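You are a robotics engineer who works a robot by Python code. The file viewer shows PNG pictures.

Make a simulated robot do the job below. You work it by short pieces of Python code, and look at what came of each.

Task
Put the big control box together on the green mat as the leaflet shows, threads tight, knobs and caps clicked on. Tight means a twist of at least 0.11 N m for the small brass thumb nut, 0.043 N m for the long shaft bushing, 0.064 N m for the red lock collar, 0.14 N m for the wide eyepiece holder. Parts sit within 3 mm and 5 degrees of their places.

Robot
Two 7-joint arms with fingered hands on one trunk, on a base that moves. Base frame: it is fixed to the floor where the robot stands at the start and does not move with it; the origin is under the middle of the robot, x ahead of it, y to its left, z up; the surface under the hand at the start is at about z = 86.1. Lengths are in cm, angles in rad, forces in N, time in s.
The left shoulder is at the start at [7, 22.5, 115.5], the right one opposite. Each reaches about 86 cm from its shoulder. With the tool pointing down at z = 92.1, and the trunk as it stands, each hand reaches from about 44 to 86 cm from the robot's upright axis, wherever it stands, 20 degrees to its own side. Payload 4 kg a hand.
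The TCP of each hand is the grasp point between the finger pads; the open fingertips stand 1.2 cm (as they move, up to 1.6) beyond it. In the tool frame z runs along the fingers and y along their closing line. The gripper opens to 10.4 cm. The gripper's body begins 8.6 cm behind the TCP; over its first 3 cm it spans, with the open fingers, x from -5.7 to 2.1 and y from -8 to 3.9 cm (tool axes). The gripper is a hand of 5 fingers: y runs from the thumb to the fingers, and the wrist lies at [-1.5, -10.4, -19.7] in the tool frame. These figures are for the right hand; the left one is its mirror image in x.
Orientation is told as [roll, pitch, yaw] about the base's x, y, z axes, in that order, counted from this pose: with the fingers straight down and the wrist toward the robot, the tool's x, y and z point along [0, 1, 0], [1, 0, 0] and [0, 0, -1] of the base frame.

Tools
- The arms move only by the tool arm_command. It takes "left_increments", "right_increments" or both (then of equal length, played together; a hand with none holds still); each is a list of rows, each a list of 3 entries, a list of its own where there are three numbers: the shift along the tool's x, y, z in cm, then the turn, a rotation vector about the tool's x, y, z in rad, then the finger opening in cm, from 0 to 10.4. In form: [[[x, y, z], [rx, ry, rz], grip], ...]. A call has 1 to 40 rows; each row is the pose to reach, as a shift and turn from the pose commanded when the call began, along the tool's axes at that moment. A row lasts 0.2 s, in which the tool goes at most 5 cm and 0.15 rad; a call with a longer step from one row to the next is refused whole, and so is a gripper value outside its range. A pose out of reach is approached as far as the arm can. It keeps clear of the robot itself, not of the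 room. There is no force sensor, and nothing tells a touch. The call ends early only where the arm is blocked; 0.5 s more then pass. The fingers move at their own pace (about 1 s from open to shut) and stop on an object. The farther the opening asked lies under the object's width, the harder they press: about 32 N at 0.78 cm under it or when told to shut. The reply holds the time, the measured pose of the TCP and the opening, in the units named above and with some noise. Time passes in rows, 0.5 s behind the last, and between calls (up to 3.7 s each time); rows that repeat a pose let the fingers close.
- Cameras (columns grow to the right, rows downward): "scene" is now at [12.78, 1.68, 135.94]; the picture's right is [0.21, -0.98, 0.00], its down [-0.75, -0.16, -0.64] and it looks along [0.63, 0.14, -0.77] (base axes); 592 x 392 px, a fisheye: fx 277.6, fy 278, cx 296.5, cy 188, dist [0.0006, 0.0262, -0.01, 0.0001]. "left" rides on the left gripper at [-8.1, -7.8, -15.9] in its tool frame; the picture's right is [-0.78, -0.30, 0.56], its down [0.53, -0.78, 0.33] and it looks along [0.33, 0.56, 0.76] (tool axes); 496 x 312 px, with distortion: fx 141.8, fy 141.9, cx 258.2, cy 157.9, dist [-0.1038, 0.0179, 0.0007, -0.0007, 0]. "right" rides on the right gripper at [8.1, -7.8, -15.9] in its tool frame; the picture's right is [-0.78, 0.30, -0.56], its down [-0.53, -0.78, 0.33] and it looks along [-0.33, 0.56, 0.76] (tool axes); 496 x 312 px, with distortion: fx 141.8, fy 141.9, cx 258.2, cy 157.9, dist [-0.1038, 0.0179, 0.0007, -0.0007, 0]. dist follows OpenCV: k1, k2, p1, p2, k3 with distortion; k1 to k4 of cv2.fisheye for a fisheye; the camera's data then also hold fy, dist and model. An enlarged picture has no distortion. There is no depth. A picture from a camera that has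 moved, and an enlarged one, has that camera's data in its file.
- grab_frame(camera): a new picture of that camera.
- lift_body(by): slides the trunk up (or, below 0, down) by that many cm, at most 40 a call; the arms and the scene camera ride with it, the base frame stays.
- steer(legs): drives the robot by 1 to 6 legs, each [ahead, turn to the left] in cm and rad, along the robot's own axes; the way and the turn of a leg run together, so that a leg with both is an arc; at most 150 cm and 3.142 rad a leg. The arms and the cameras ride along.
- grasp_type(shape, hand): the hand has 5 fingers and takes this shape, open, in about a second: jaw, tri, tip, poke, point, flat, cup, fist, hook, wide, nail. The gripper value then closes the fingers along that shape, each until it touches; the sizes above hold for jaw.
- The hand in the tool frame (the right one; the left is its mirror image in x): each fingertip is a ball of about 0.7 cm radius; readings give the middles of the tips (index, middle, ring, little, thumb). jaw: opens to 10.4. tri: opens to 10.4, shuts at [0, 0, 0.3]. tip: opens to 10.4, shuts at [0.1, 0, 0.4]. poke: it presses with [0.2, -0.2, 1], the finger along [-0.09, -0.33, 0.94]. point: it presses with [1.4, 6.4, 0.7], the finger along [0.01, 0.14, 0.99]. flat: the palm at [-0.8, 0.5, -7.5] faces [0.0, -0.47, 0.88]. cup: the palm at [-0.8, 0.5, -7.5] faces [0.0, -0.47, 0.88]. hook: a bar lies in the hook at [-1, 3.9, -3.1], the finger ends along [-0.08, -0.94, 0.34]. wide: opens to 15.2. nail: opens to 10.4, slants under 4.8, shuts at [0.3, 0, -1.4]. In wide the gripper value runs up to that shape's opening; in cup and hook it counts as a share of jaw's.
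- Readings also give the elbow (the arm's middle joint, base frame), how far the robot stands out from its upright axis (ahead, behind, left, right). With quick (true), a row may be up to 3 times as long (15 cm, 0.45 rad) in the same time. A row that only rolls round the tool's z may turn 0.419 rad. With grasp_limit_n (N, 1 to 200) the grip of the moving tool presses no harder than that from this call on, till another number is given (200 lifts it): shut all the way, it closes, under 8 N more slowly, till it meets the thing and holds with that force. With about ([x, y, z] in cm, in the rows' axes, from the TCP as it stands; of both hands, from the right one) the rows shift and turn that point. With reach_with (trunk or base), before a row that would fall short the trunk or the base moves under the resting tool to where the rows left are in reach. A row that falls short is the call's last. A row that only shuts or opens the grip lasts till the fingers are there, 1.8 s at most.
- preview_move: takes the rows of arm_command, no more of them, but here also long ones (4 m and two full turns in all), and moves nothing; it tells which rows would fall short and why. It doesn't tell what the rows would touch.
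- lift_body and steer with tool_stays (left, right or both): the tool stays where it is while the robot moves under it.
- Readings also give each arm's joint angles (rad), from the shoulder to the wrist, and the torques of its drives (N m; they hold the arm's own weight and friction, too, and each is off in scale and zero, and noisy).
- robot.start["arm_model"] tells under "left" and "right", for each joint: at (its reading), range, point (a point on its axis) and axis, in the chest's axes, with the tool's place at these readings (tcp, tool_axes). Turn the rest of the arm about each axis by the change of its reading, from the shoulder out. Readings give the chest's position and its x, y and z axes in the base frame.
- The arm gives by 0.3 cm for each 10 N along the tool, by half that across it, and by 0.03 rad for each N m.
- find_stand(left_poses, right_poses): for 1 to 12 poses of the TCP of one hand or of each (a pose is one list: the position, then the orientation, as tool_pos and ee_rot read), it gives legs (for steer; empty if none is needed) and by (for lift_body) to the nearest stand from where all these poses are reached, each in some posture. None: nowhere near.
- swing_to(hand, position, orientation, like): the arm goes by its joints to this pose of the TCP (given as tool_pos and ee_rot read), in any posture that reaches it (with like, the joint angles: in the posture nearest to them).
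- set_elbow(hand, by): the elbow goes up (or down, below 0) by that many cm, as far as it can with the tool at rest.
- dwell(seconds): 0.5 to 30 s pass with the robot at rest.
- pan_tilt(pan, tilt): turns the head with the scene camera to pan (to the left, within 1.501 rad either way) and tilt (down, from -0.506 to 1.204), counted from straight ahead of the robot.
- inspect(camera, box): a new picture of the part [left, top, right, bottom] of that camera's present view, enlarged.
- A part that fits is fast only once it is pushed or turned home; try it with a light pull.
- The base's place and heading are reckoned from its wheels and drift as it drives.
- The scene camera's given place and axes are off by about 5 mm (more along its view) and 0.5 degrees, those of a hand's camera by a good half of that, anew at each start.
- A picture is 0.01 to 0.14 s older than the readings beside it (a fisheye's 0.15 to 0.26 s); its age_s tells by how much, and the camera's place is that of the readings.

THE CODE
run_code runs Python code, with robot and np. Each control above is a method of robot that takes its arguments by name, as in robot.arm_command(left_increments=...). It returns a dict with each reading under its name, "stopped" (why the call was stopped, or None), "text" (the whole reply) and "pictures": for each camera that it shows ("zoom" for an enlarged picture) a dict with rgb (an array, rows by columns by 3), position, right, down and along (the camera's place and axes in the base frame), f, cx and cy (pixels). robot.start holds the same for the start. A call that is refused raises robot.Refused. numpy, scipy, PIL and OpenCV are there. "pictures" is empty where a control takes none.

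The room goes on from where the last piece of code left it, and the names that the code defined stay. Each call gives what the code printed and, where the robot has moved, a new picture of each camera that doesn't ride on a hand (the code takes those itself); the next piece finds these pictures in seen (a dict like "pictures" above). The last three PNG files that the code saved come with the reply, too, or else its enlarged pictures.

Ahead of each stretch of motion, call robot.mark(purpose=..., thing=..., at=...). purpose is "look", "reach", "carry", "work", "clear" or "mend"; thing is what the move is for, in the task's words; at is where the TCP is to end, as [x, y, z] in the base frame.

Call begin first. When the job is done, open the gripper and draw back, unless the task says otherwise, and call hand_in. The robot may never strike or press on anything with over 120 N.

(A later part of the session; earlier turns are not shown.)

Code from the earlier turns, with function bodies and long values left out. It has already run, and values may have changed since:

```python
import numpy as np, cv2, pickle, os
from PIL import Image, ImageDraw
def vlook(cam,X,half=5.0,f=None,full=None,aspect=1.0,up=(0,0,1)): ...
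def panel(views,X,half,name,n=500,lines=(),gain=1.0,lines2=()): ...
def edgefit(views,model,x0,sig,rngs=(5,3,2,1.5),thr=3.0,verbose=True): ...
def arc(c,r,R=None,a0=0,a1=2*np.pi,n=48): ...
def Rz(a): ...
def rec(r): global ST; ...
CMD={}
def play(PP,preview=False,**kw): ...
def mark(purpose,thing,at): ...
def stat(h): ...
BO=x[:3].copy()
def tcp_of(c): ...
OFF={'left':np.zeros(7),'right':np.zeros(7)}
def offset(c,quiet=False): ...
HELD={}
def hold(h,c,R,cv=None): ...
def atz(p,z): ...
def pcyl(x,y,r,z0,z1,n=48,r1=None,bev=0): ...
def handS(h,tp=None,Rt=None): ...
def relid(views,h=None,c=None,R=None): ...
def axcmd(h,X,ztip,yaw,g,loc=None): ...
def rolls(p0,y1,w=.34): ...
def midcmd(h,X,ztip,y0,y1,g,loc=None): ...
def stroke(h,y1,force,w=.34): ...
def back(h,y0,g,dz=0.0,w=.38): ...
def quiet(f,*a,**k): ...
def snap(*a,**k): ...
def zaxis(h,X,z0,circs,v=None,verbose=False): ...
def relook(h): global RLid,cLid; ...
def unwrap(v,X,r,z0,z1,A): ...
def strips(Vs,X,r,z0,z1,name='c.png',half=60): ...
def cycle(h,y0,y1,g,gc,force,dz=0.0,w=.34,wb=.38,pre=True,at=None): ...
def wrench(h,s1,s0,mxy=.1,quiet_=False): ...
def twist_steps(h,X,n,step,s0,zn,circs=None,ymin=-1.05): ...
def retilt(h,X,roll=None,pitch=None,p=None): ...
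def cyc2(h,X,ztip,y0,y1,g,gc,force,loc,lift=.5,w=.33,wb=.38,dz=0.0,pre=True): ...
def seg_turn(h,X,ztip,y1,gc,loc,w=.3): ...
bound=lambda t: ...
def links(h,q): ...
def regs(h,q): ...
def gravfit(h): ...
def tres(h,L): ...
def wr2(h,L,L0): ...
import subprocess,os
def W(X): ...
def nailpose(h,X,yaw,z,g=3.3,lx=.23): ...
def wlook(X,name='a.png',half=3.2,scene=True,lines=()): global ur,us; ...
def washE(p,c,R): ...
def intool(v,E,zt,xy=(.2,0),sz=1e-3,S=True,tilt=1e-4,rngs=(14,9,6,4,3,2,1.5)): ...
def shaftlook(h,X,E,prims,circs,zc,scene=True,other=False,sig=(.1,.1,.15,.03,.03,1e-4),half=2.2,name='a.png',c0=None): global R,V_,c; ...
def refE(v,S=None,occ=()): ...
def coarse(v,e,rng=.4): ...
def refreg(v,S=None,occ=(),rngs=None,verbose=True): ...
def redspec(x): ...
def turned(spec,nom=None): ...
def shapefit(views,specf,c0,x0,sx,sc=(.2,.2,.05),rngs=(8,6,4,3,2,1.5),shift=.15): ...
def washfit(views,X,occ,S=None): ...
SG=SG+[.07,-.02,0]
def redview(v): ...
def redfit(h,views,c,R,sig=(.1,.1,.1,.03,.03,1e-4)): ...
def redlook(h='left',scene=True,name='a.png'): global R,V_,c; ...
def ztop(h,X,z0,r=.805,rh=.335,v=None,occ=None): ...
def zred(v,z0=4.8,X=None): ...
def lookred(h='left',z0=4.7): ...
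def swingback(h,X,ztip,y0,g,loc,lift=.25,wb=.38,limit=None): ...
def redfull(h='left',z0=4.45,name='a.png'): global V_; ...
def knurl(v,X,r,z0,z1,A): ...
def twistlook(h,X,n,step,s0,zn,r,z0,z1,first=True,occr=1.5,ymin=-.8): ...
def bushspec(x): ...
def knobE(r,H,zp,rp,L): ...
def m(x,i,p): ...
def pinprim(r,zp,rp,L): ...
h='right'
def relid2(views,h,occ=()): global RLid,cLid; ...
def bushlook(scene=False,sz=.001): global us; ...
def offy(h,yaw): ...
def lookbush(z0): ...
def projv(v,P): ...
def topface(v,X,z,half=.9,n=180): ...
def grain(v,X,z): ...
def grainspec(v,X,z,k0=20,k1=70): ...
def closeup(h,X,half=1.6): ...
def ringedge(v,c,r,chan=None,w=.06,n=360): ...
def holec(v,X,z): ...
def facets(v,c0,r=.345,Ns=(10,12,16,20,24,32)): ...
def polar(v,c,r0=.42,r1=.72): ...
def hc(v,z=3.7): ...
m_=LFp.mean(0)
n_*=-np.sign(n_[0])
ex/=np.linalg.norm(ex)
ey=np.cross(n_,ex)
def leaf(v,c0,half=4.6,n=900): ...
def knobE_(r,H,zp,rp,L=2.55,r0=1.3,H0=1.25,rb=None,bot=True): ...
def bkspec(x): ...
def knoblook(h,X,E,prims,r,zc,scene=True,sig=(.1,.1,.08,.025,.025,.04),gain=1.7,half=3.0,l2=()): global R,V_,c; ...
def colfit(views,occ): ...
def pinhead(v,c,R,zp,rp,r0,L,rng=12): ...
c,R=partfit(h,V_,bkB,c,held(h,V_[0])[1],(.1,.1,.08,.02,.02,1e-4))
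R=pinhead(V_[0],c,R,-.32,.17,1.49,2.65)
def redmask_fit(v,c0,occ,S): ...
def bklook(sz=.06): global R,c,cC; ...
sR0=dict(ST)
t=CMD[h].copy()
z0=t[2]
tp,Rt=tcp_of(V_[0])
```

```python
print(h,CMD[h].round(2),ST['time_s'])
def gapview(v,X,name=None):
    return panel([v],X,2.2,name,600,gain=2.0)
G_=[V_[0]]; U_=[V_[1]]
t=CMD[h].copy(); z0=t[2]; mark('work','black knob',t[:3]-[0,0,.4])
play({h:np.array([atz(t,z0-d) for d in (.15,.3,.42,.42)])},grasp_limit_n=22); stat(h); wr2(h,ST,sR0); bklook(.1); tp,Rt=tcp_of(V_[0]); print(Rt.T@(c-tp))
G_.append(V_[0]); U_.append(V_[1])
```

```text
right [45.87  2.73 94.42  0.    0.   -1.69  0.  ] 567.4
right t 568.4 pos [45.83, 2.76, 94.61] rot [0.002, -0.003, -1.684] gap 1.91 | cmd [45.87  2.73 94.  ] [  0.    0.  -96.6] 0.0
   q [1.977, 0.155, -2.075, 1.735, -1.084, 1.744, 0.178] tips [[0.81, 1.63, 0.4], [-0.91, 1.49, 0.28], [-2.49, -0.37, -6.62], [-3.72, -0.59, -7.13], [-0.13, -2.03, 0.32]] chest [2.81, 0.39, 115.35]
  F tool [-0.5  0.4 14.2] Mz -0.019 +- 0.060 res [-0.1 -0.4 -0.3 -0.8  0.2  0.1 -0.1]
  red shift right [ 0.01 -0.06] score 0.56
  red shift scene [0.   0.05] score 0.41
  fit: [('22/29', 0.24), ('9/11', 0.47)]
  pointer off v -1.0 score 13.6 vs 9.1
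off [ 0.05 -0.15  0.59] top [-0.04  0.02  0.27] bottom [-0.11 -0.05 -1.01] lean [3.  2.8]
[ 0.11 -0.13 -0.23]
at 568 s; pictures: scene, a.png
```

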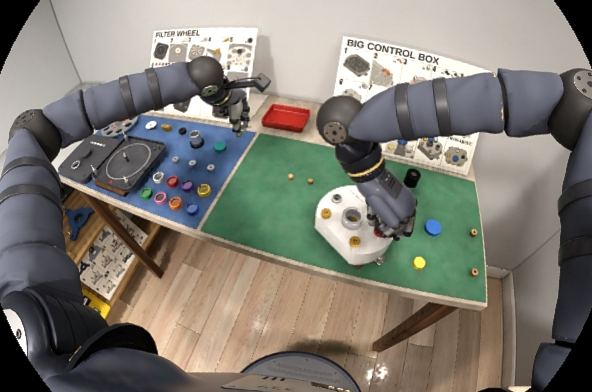

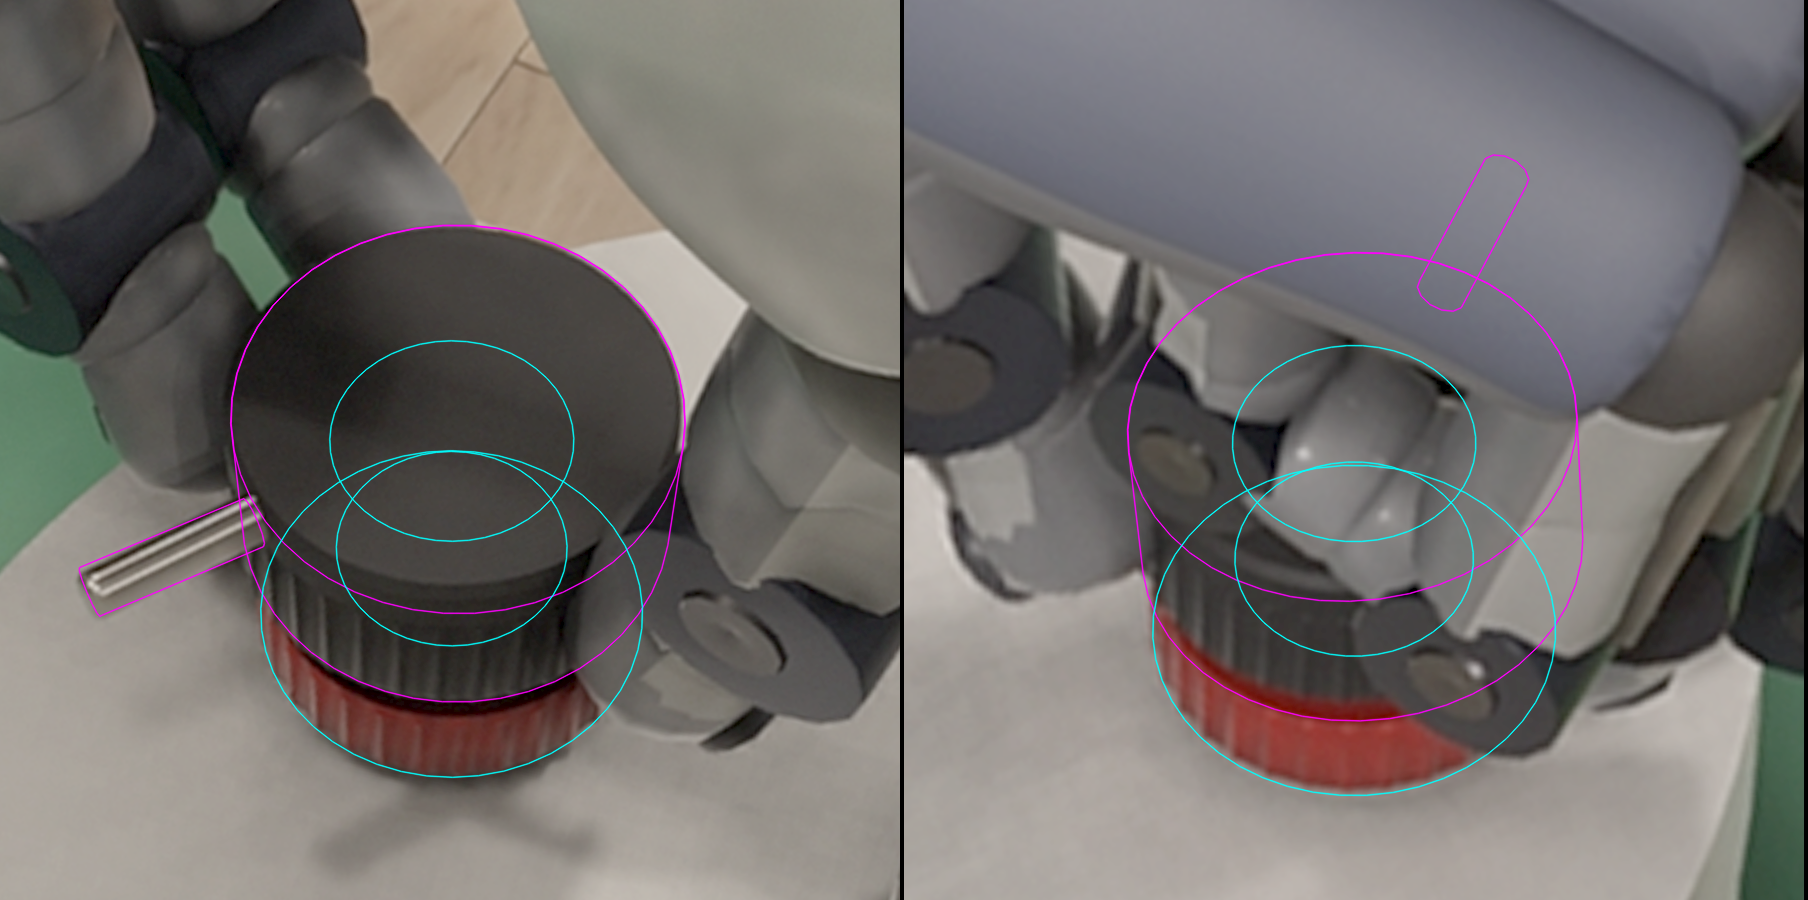

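```python
t=CMD[h].copy(); z0=t[2]; t[0]+=.05
play({h:np.array([atz(t,z0-d) for d in (.2,.4,.4)])},grasp_limit_n=26); stat(h); wr2(h,ST,sR0); quiet(bklook,.05); print(OFF[h][:3].round(2))
G_.append(V_[0]); U_.append(V_[1])
Image.fromarray(np.vstack([np.hstack([gapview(v,SG+[0,0,3.8]) for v in L]) for L in (G_,U_)])).save('a.png')
```

```text
right t 569.2 pos [45.88, 2.75, 94.43] rot [0.002, -0.003, -1.683] gap 1.89 | cmd [45.92  2.73 93.6 ] [  0.    0.  -96.6] 0.0
   q [1.972, 0.155, -2.077, 1.737, -1.087, 1.742, 0.18] tips [[0.85, 1.5, 0.41], [-0.83, 1.42, 0.33], [-2.49, -0.37, -6.62], [-3.72, -0.59, -7.13], [-0.13, -2.03, 0.32]] chest [2.77, 0.39, 115.35]
  F tool [ 0.3  0.8 16.5] Mz -0.029 +- 0.061 res [-0.4 -1.  -0.3 -0.8  0.1  0.3 -0.1]
[-0.04 -0.18  0.79]
at 569 s; pictures: scene, a.png
```

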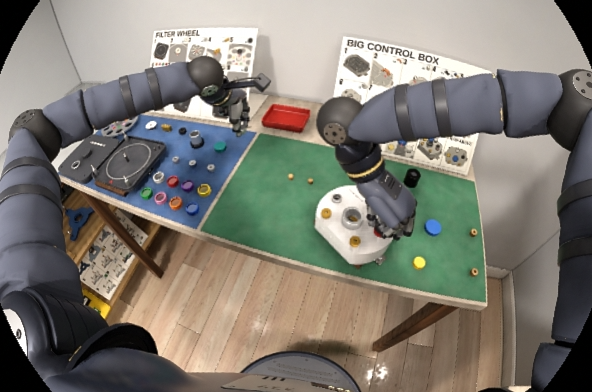

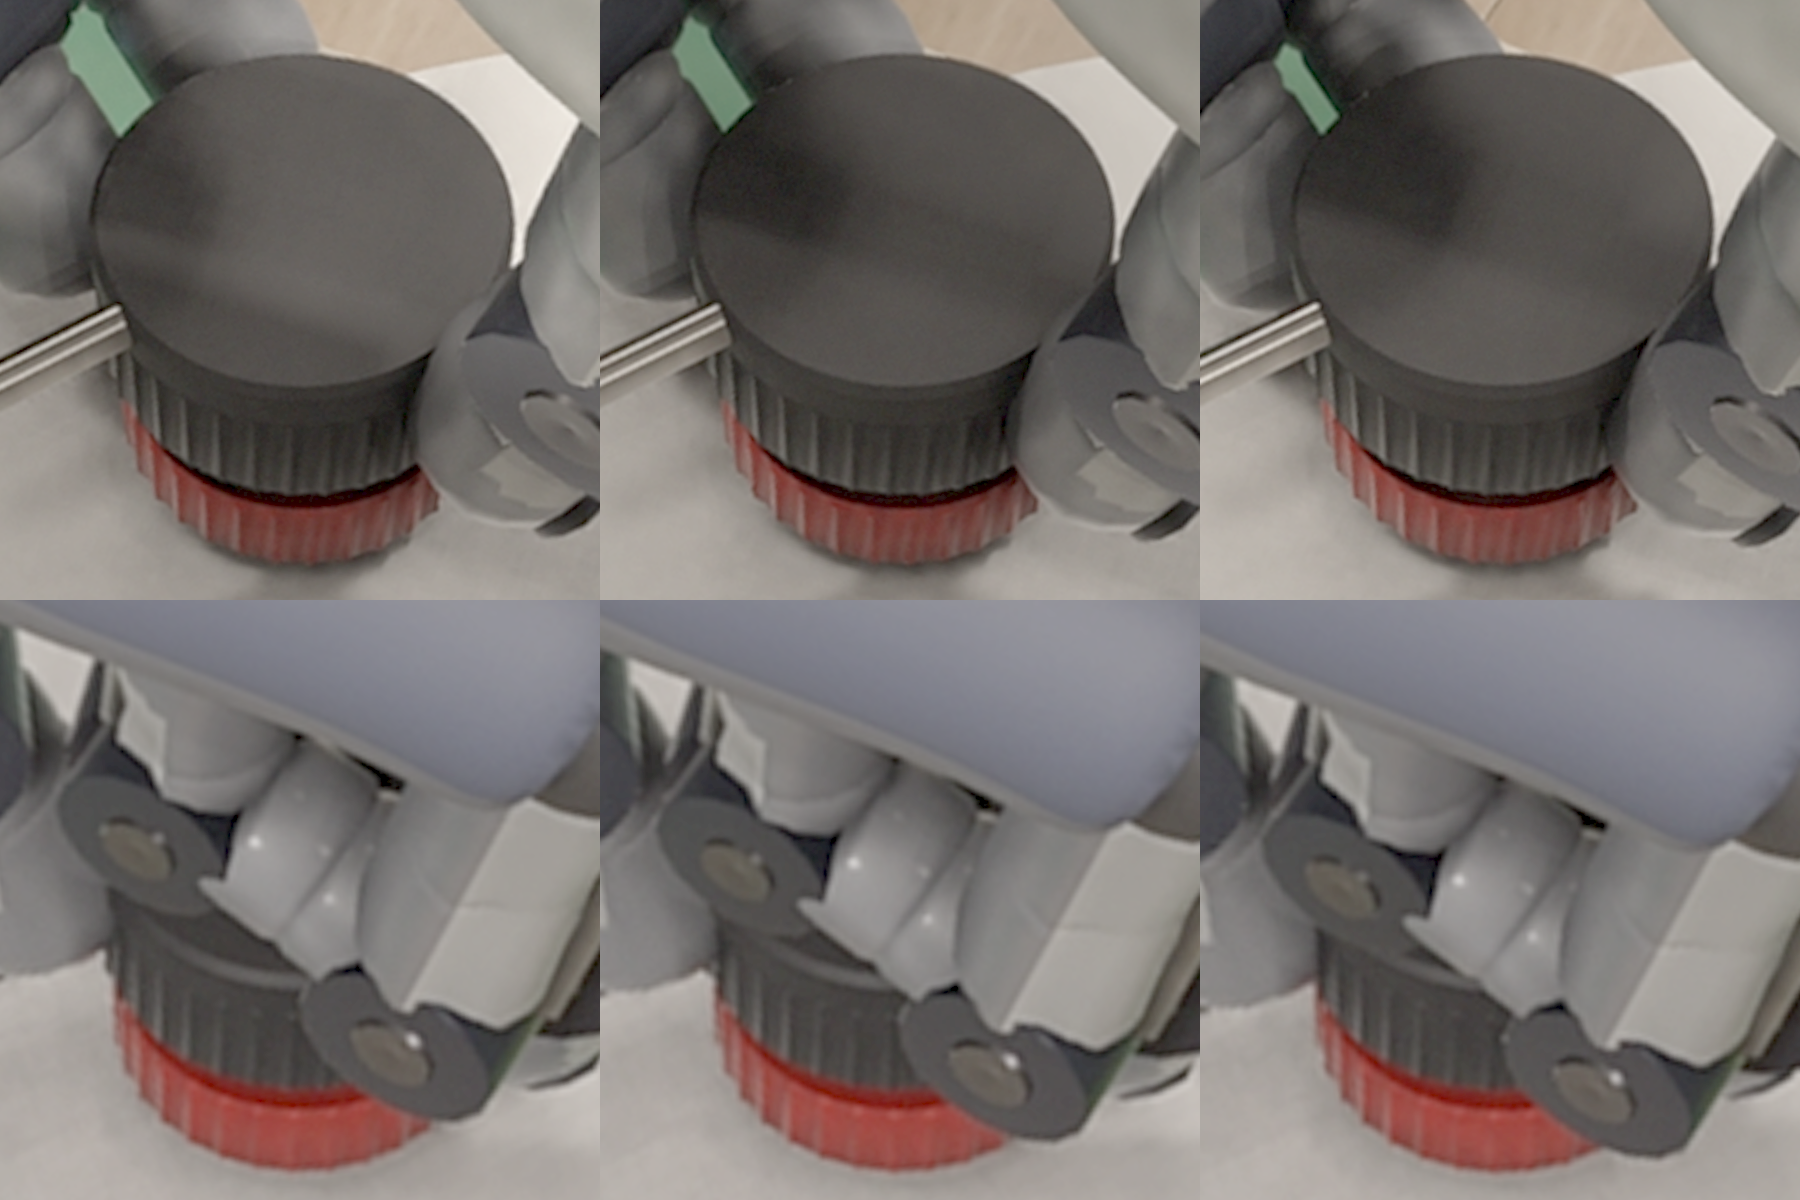

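```python
t=CMD[h].copy(); t[0]-=.05; mark('work','black knob',atz(t,94.8)[:3])
play({h:np.array([atz(t,z) for z in (94.0,94.4,94.4)])}); sN=dict(ST); play({h:np.array([atz(t,z) for z in (94.6,94.8,94.8)])},grasp_limit_n=7); stat(h); wr2(h,ST,sN); wr2(h,ST,sR0); quiet(bklook,.05); print(OFF[h][:3].round(2))
G_.append(V_[0]); U_.append(V_[1])
Image.fromarray(np.vstack([np.hstack([gapview(v,SG+[0,0,3.8]) for v in L[-2:]]) for L in (G_,U_)])).save('a.png')
```

```text
right t 571.0 pos [45.83, 2.66, 94.71] rot [-0.003, -0.006, -1.684] gap 1.92 | cmd [45.87  2.73 94.8 ] [  0.    0.  -96.6] 0.0
   q [1.979, 0.159, -2.072, 1.738, -1.079, 1.749, 0.176] tips [[0.91, 1.58, 0.37], [-0.88, 1.61, 0.36], [-2.49, -0.37, -6.62], [-3.72, -0.59, -7.13], [-0.17, -2.15, 0.29]] chest [3.02, 0.35, 115.31]
  F tool [ 1.1 -1.1 -5.1] Mz -0.039 +- 0.059 res [ 0.   1.1  0.4  0.7 -0.1 -0.1  0. ]
  F tool [ 0.7 -0.4 -2. ] Mz 0.016 +- 0.059 res [-1.  -0.6 -0.1 -1.3  0.2  0.2 -0.2]
[ 0.03 -0.17 -0.09]
at 571 s; pictures: scene, a.png
```

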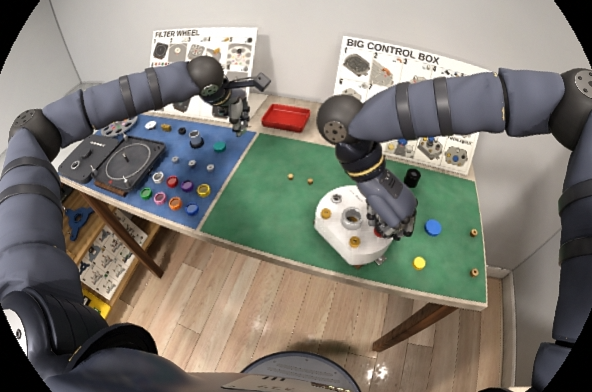

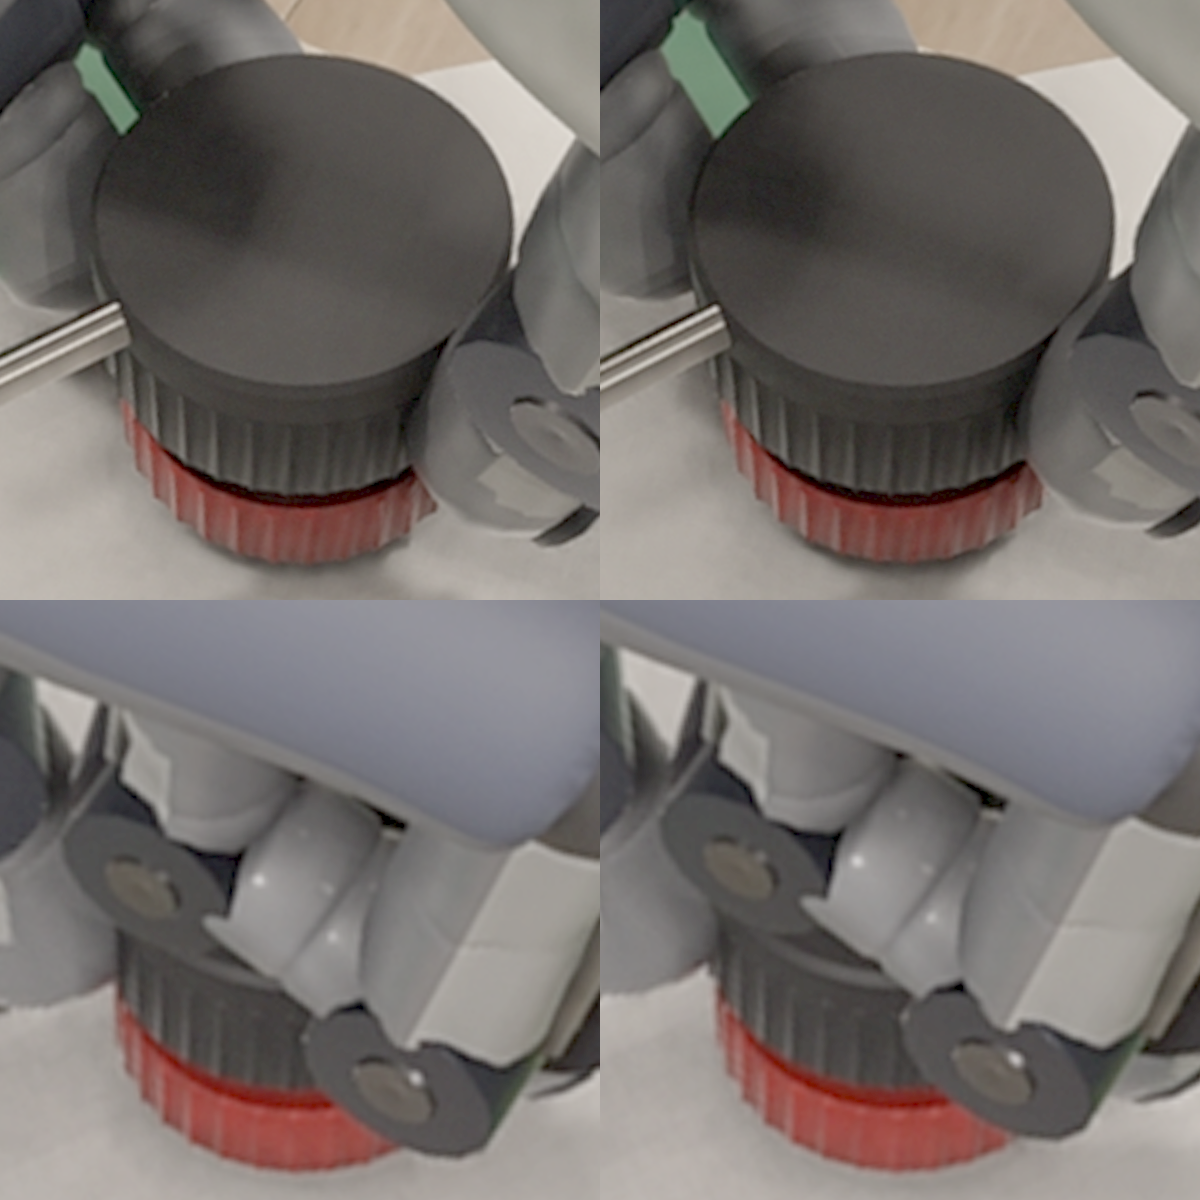

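```python
play({h:np.array([atz(t,z) for z in (95.05,95.05)])}); stat(h); wr2(h,ST,sN); wr2(h,ST,sR0); quiet(bklook,.05); print(OFF[h][:3].round(2))
G_.append(V_[0]); U_.append(V_[1])
Image.fromarray(np.vstack([np.hstack([gapview(v,SG+[0,0,3.8]) for v in L[-2:]]) for L in (G_,U_)])).save('a.png')
```

```text
right t 571.8 pos [45.83, 2.63, 95.16] rot [-0.001, -0.005, -1.682] gap 2.04 | cmd [45.87  2.73 95.05] [  0.    0.  -96.6] 0.0
   q [1.986, 0.161, -2.066, 1.738, -1.075, 1.754, 0.176] tips [[0.76, 1.74, 0.45], [-0.88, 1.61, 0.36], [-2.49, -0.37, -6.62], [-3.72, -0.59, -7.13], [-0.11, -2.19, 0.32]] chest [3.01, 0.35, 115.32]
  F tool [ 0.7 -0.9 -4.1] Mz -0.017 +- 0.059 res [ 0.4  0.6  0.2  0.7 -0.1 -0.1  0.1]
  F tool [ 0.3 -0.2 -0.9] Mz 0.039 +- 0.058 res [-0.7 -1.1 -0.3 -1.3  0.2  0.2 -0.1]
[ 0.04 -0.16  0.02]
at 572 s; pictures: scene, a.png
```

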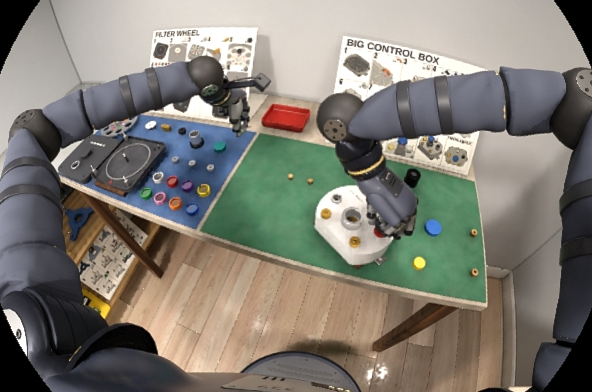

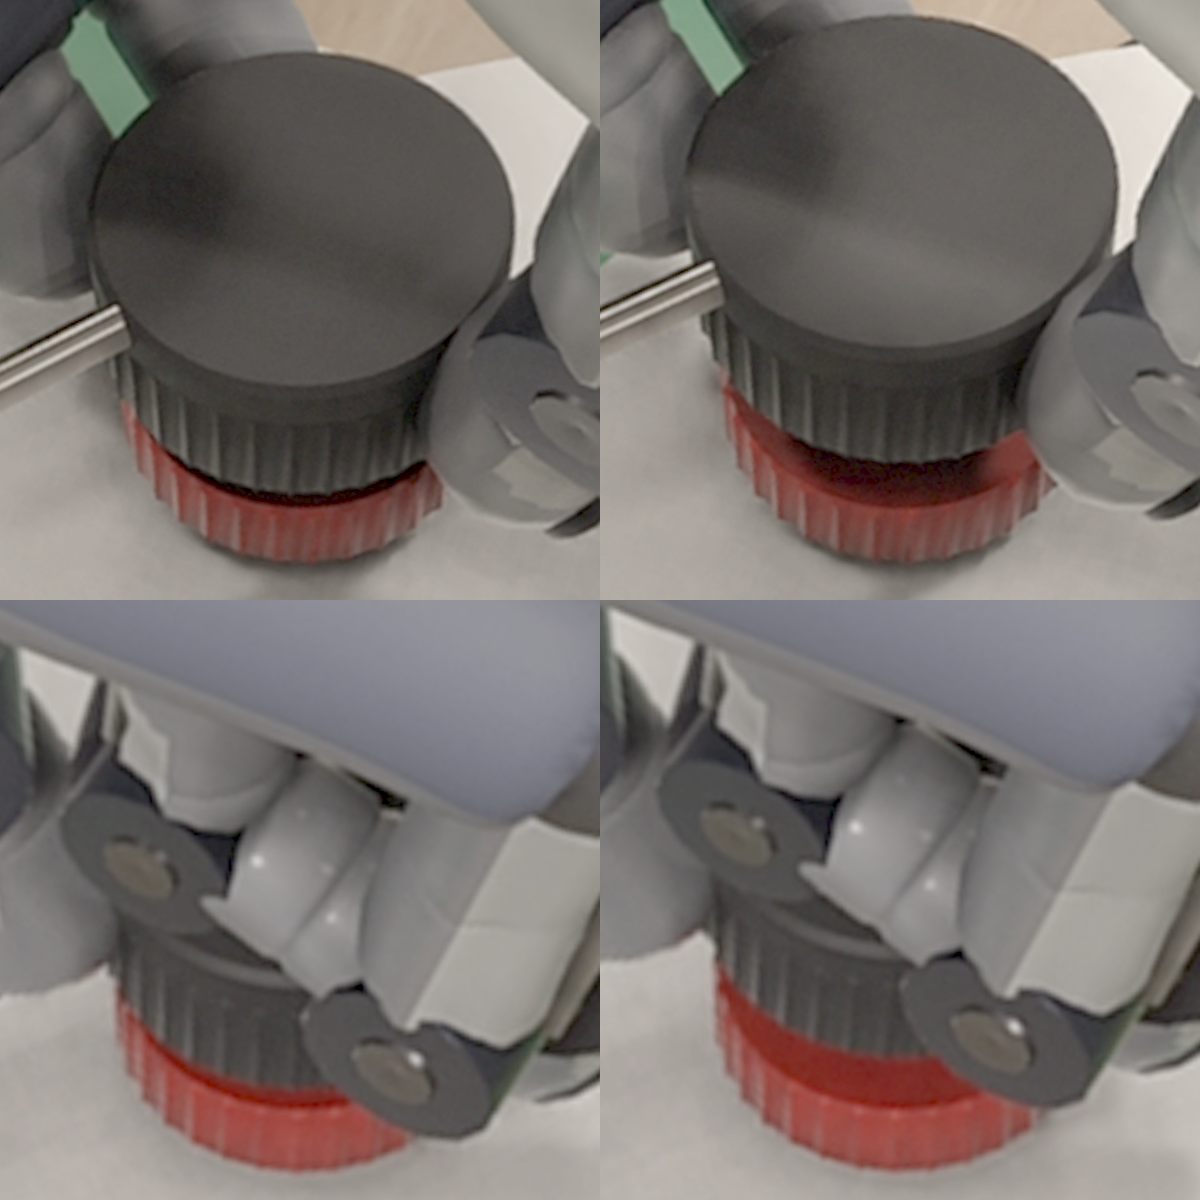

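```python
def leaf(v,c0,half=4.6,n=900):
    g=np.linspace(-half,half,n); xx,yy=np.meshgrid(g,-g); P=c0+xx[...,None]*ex+yy[...,None]*ey; uv=projv(v,P).astype(np.float32); return cv2.remap(v['rgb'],uv[...,0],uv[...,1],cv2.INTER_CUBIC)
c0L=np.array([79.2,-13.6,89.3]); c0L-=n_*((c0L-m_)@n_)
cF=c0L-ex*12.2+ey*.2
u=vlook('scene',cF,7); Image.fromarray(leaf(u,cF,5.2,1200)).save('b.png')
r=robot.inspect(camera='scene',box=[330,100,480,175]); Image.fromarray(r['pictures']['zoom']['rgb']).save('a.png')
import json,glob
fs=sorted(glob.glob('pics/*_zoom.json'),key=lambda f:int(os.path.basename(f).split('_')[0])); print(len(fs)); print(open(fs[0]).read()[:600])
```

```text
5701
{"position": [12.78, 1.68, 135.94], "right": [0.2103, -0.9776, 0.0], "down": [-0.7484, -0.161, -0.6434], "along": [0.629, 0.1353, -0.7655], "f": 861.3, "cx": 146.2, "cy": 669.2, "age_s": 0.213}
at 572 s; pictures: b.png, a.png
```

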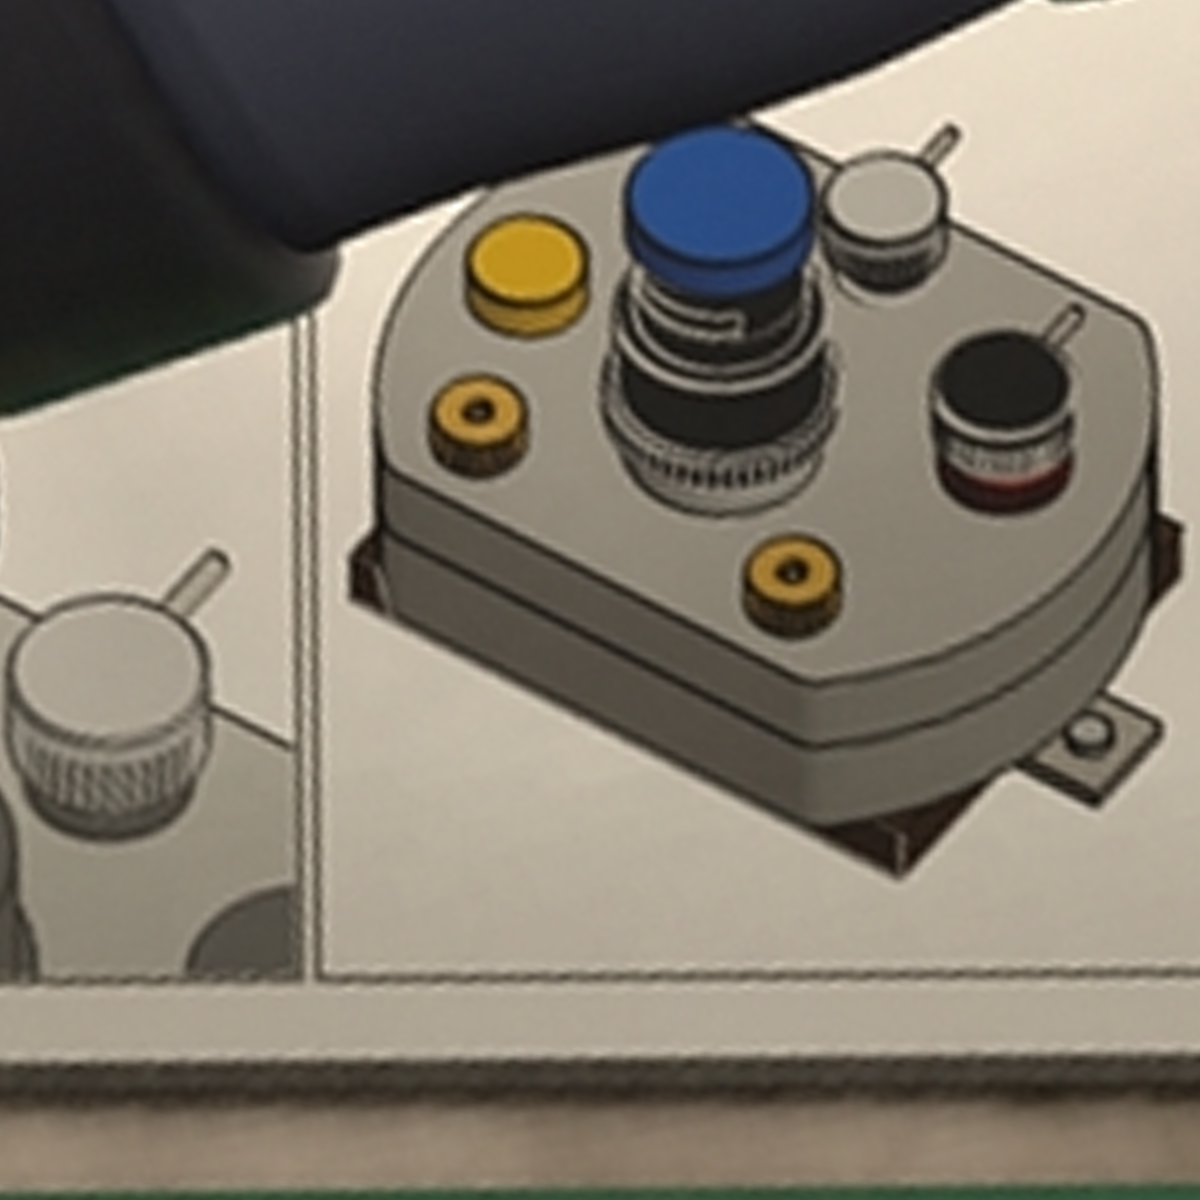

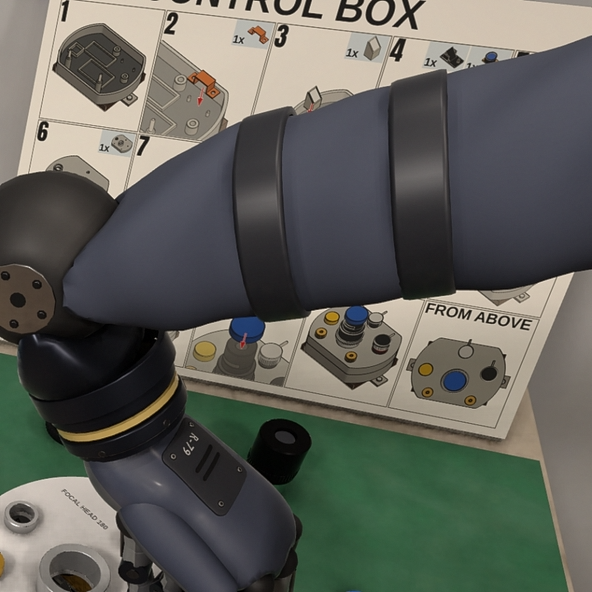

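```python
mark('mend','black knob',atz(t,95.65)[:3]); play({h:np.array([atz(t,z) for z in (95.35,95.65,95.65)])},grasp_limit_n=15); stat(h); sR0=dict(ST)
bkB=turned(([(-.04,1.49,1.6,4.7),(-1.29,1.48,-1.2,1.2)],[])); HELD[h]=(np.array([.12,-.14,-.38]),HELD[h][1]); bklook(.1); tp,Rt=tcp_of(V_[0]); print(Rt.T@(c-tp))
```

```text
right t 572.4 pos [45.95, 2.66, 95.66] rot [-0.001, -0.005, -1.682] gap 2.01 | cmd [45.87  2.73 95.65] [  0.    0.  -96.6] 0.0
   q [1.995, 0.164, -2.059, 1.738, -1.068, 1.765, 0.173] tips [[0.82, 1.63, 0.43], [-0.76, 1.5, 0.43], [-2.5, -0.38, -6.55], [-3.66, -0.47, -6.94], [-0.07, -2.08, 0.31]] chest [3.02, 0.36, 115.31]
  red shift right [ 0.   -0.07] score 0.56
  red shift scene [0.01 0.03] score 0.44
  fit: [('19/38', 0.34), ('9/12', 0.12)]
  pointer off v -0.5 score 19.7 vs 11.2
off [ 0.05 -0.14  0.03] top [-0.03 -0.01  1.32] bottom [-0.09 -0.02  0.03] lean [2.6 0.5]
[ 0.14 -0.08 -0.19]
at 572 s; pictures: scene, a.png
```

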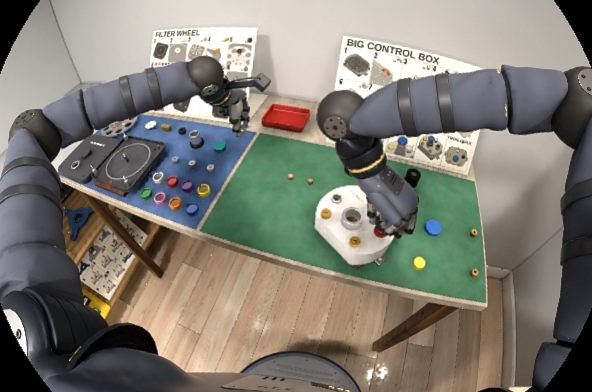

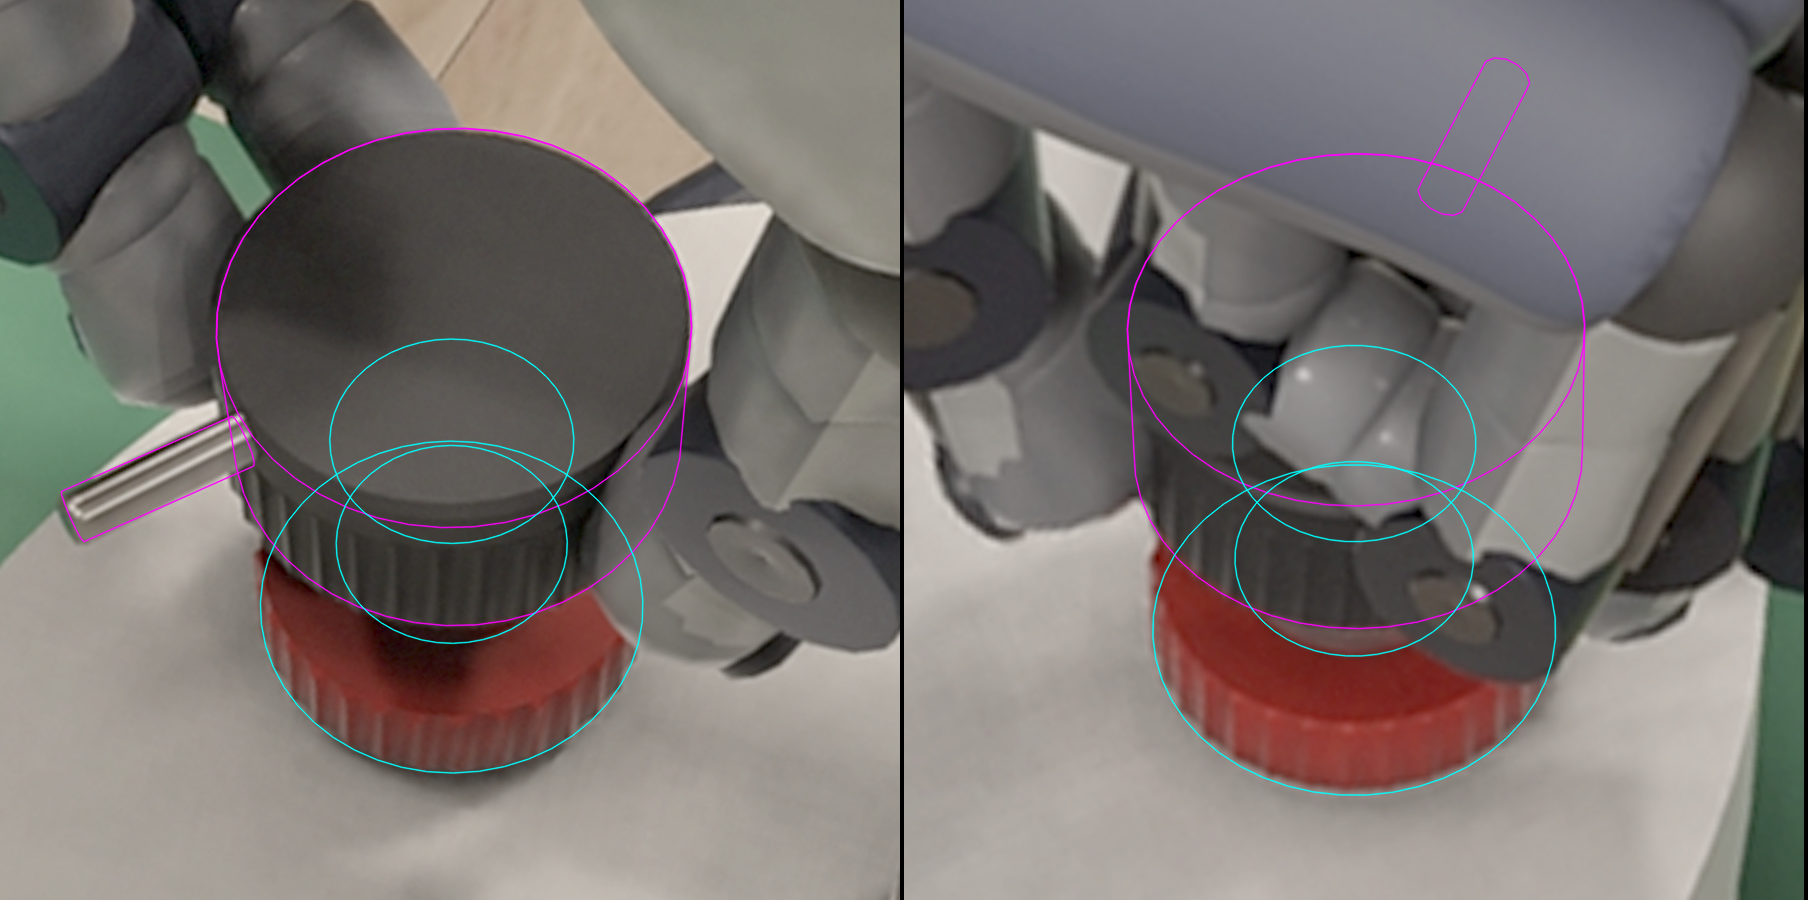

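```python
def quickdepth(h,X,r,z0,occr=1.8):
    """height of a round top on the axis X from its far outline, in the hand camera"""
    v=snap(h,BO+[1.5,-1.5,2],11,1.2,add=False); tp,Rt=tcp_of(v); v=refreg(v,handS(h,tp,Rt),[pcyl(X[0],X[1],occr,X[2]+2,X[2]+z0+.2)],verbose=False); a_=offset(v,quiet=True)
    a=np.arctan2(*(v['position']-X)[1::-1]); lat=np.array([-np.sin(a),np.cos(a),0]); E=arc([0,0,-.04],r,None,a+1.7,a+4.6,36)
    x=edgefit([v],lambda x,i,p:[e+X+[0,0,x[0]]+lat*x[1] for e in E],[z0,0],[.3,.1],rngs=(8,5,3,2,1.5),verbose=False)
    return x,a_,v
mark('work','black knob',atz(t,94.15)[:3]); G_=[]
for zs,ze in (((95.45,95.1,94.85),5.05),((94.68,),4.95),((94.45,94.2,94.2),4.9)):
    play({h:np.array([atz(t,z) for z in zs])}); x,a_,v=quickdepth(h,SG,1.49,ze); G_.append(v); print(zs[-1],'top',x.round(3),'off z %.2f'%a_[2],end=''); wr2(h,ST,sR0)
Image.fromarray(np.hstack([gapview(v,SG+[0,0,3.8]) for v in G_])).save('a.png')
```

```text
94.85 top [ 5.76 -0.08] off z 0.48  F tool [-0.2 -0.5  9.8] Mz -0.048 +- 0.059 res [-1.   0.9  0.6  0.1 -0.1  0.1 -0. ]
94.68 top [ 5.76 -0.06] off z 0.58  F tool [ 0.3  0.  12.1] Mz 0.029 +- 0.060 res [-0.8  1.3  0.9  0.7 -0.2 -0.1  0.1]
94.2 top [5.06 0.08] off z 0.17  F tool [0.7 1.1 4.4] Mz 0.047 +- 0.058 res [-0.8  1.   0.3 -0.6  0.2  0.  -0.2]
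at 575 s; pictures: scene, a.png
```

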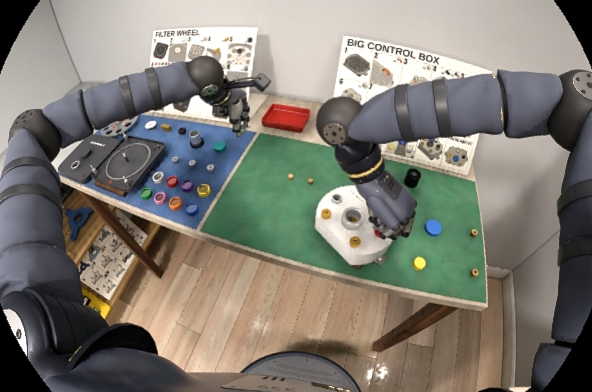

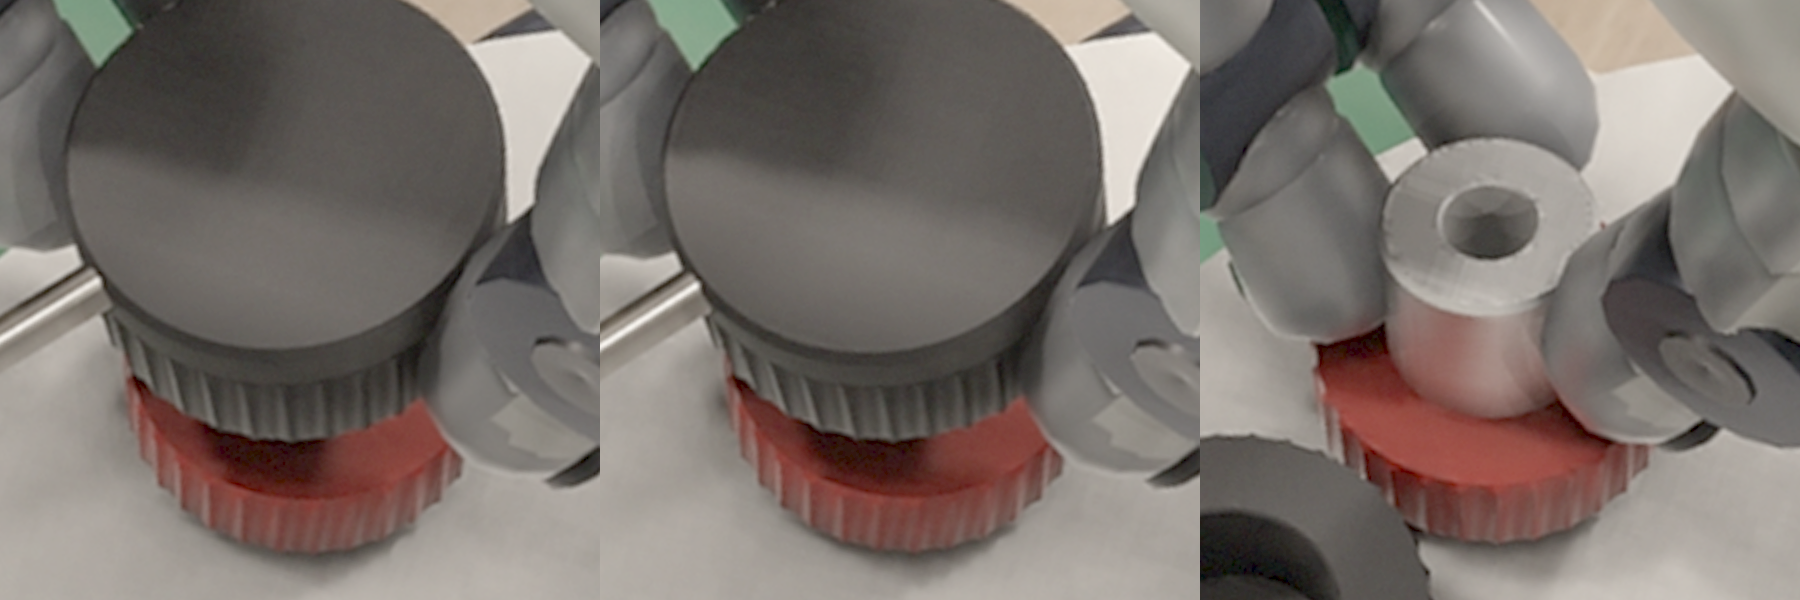

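```python
v=G_[-1]; us=refreg(snap('scene',BO+[0,0,2],12,1.2,add=False),handS(h)); stat(h)
panel([v],SG+[2.5,0,2.8],6,'a.png',1100,gain=1.8); panel([us],BO+[1,-2,2],10,'b.png',1100,gain=1.6)
```

```text
fit: [('267/324', 0.19)]
  cams [([0.0, 0.0, 0.0], [-0.1, 0.1, -0.0])]
  reg scene [ 0.05 -0.03  0.04] [0.24 0.04 0.18] [-0.1  4.3 -2.2]
right t 575.1 pos [45.71, 2.77, 94.38] rot [0.0, -0.001, -1.686] gap 1.49 | cmd [45.87  2.73 94.2 ] [  0.    0.  -96.6] 0.0
   q [1.97, 0.157, -2.072, 1.738, -1.087, 1.742, 0.183] tips [[0.8, 1.16, 0.32], [-0.88, 0.8, 0.05], [-2.58, -0.36, -6.64], [-3.72, -0.49, -7.11], [-0.24, -1.19, 0.09]] chest [2.86, 0.41, 115.4]
at 575 s; pictures: a.png, b.png
```

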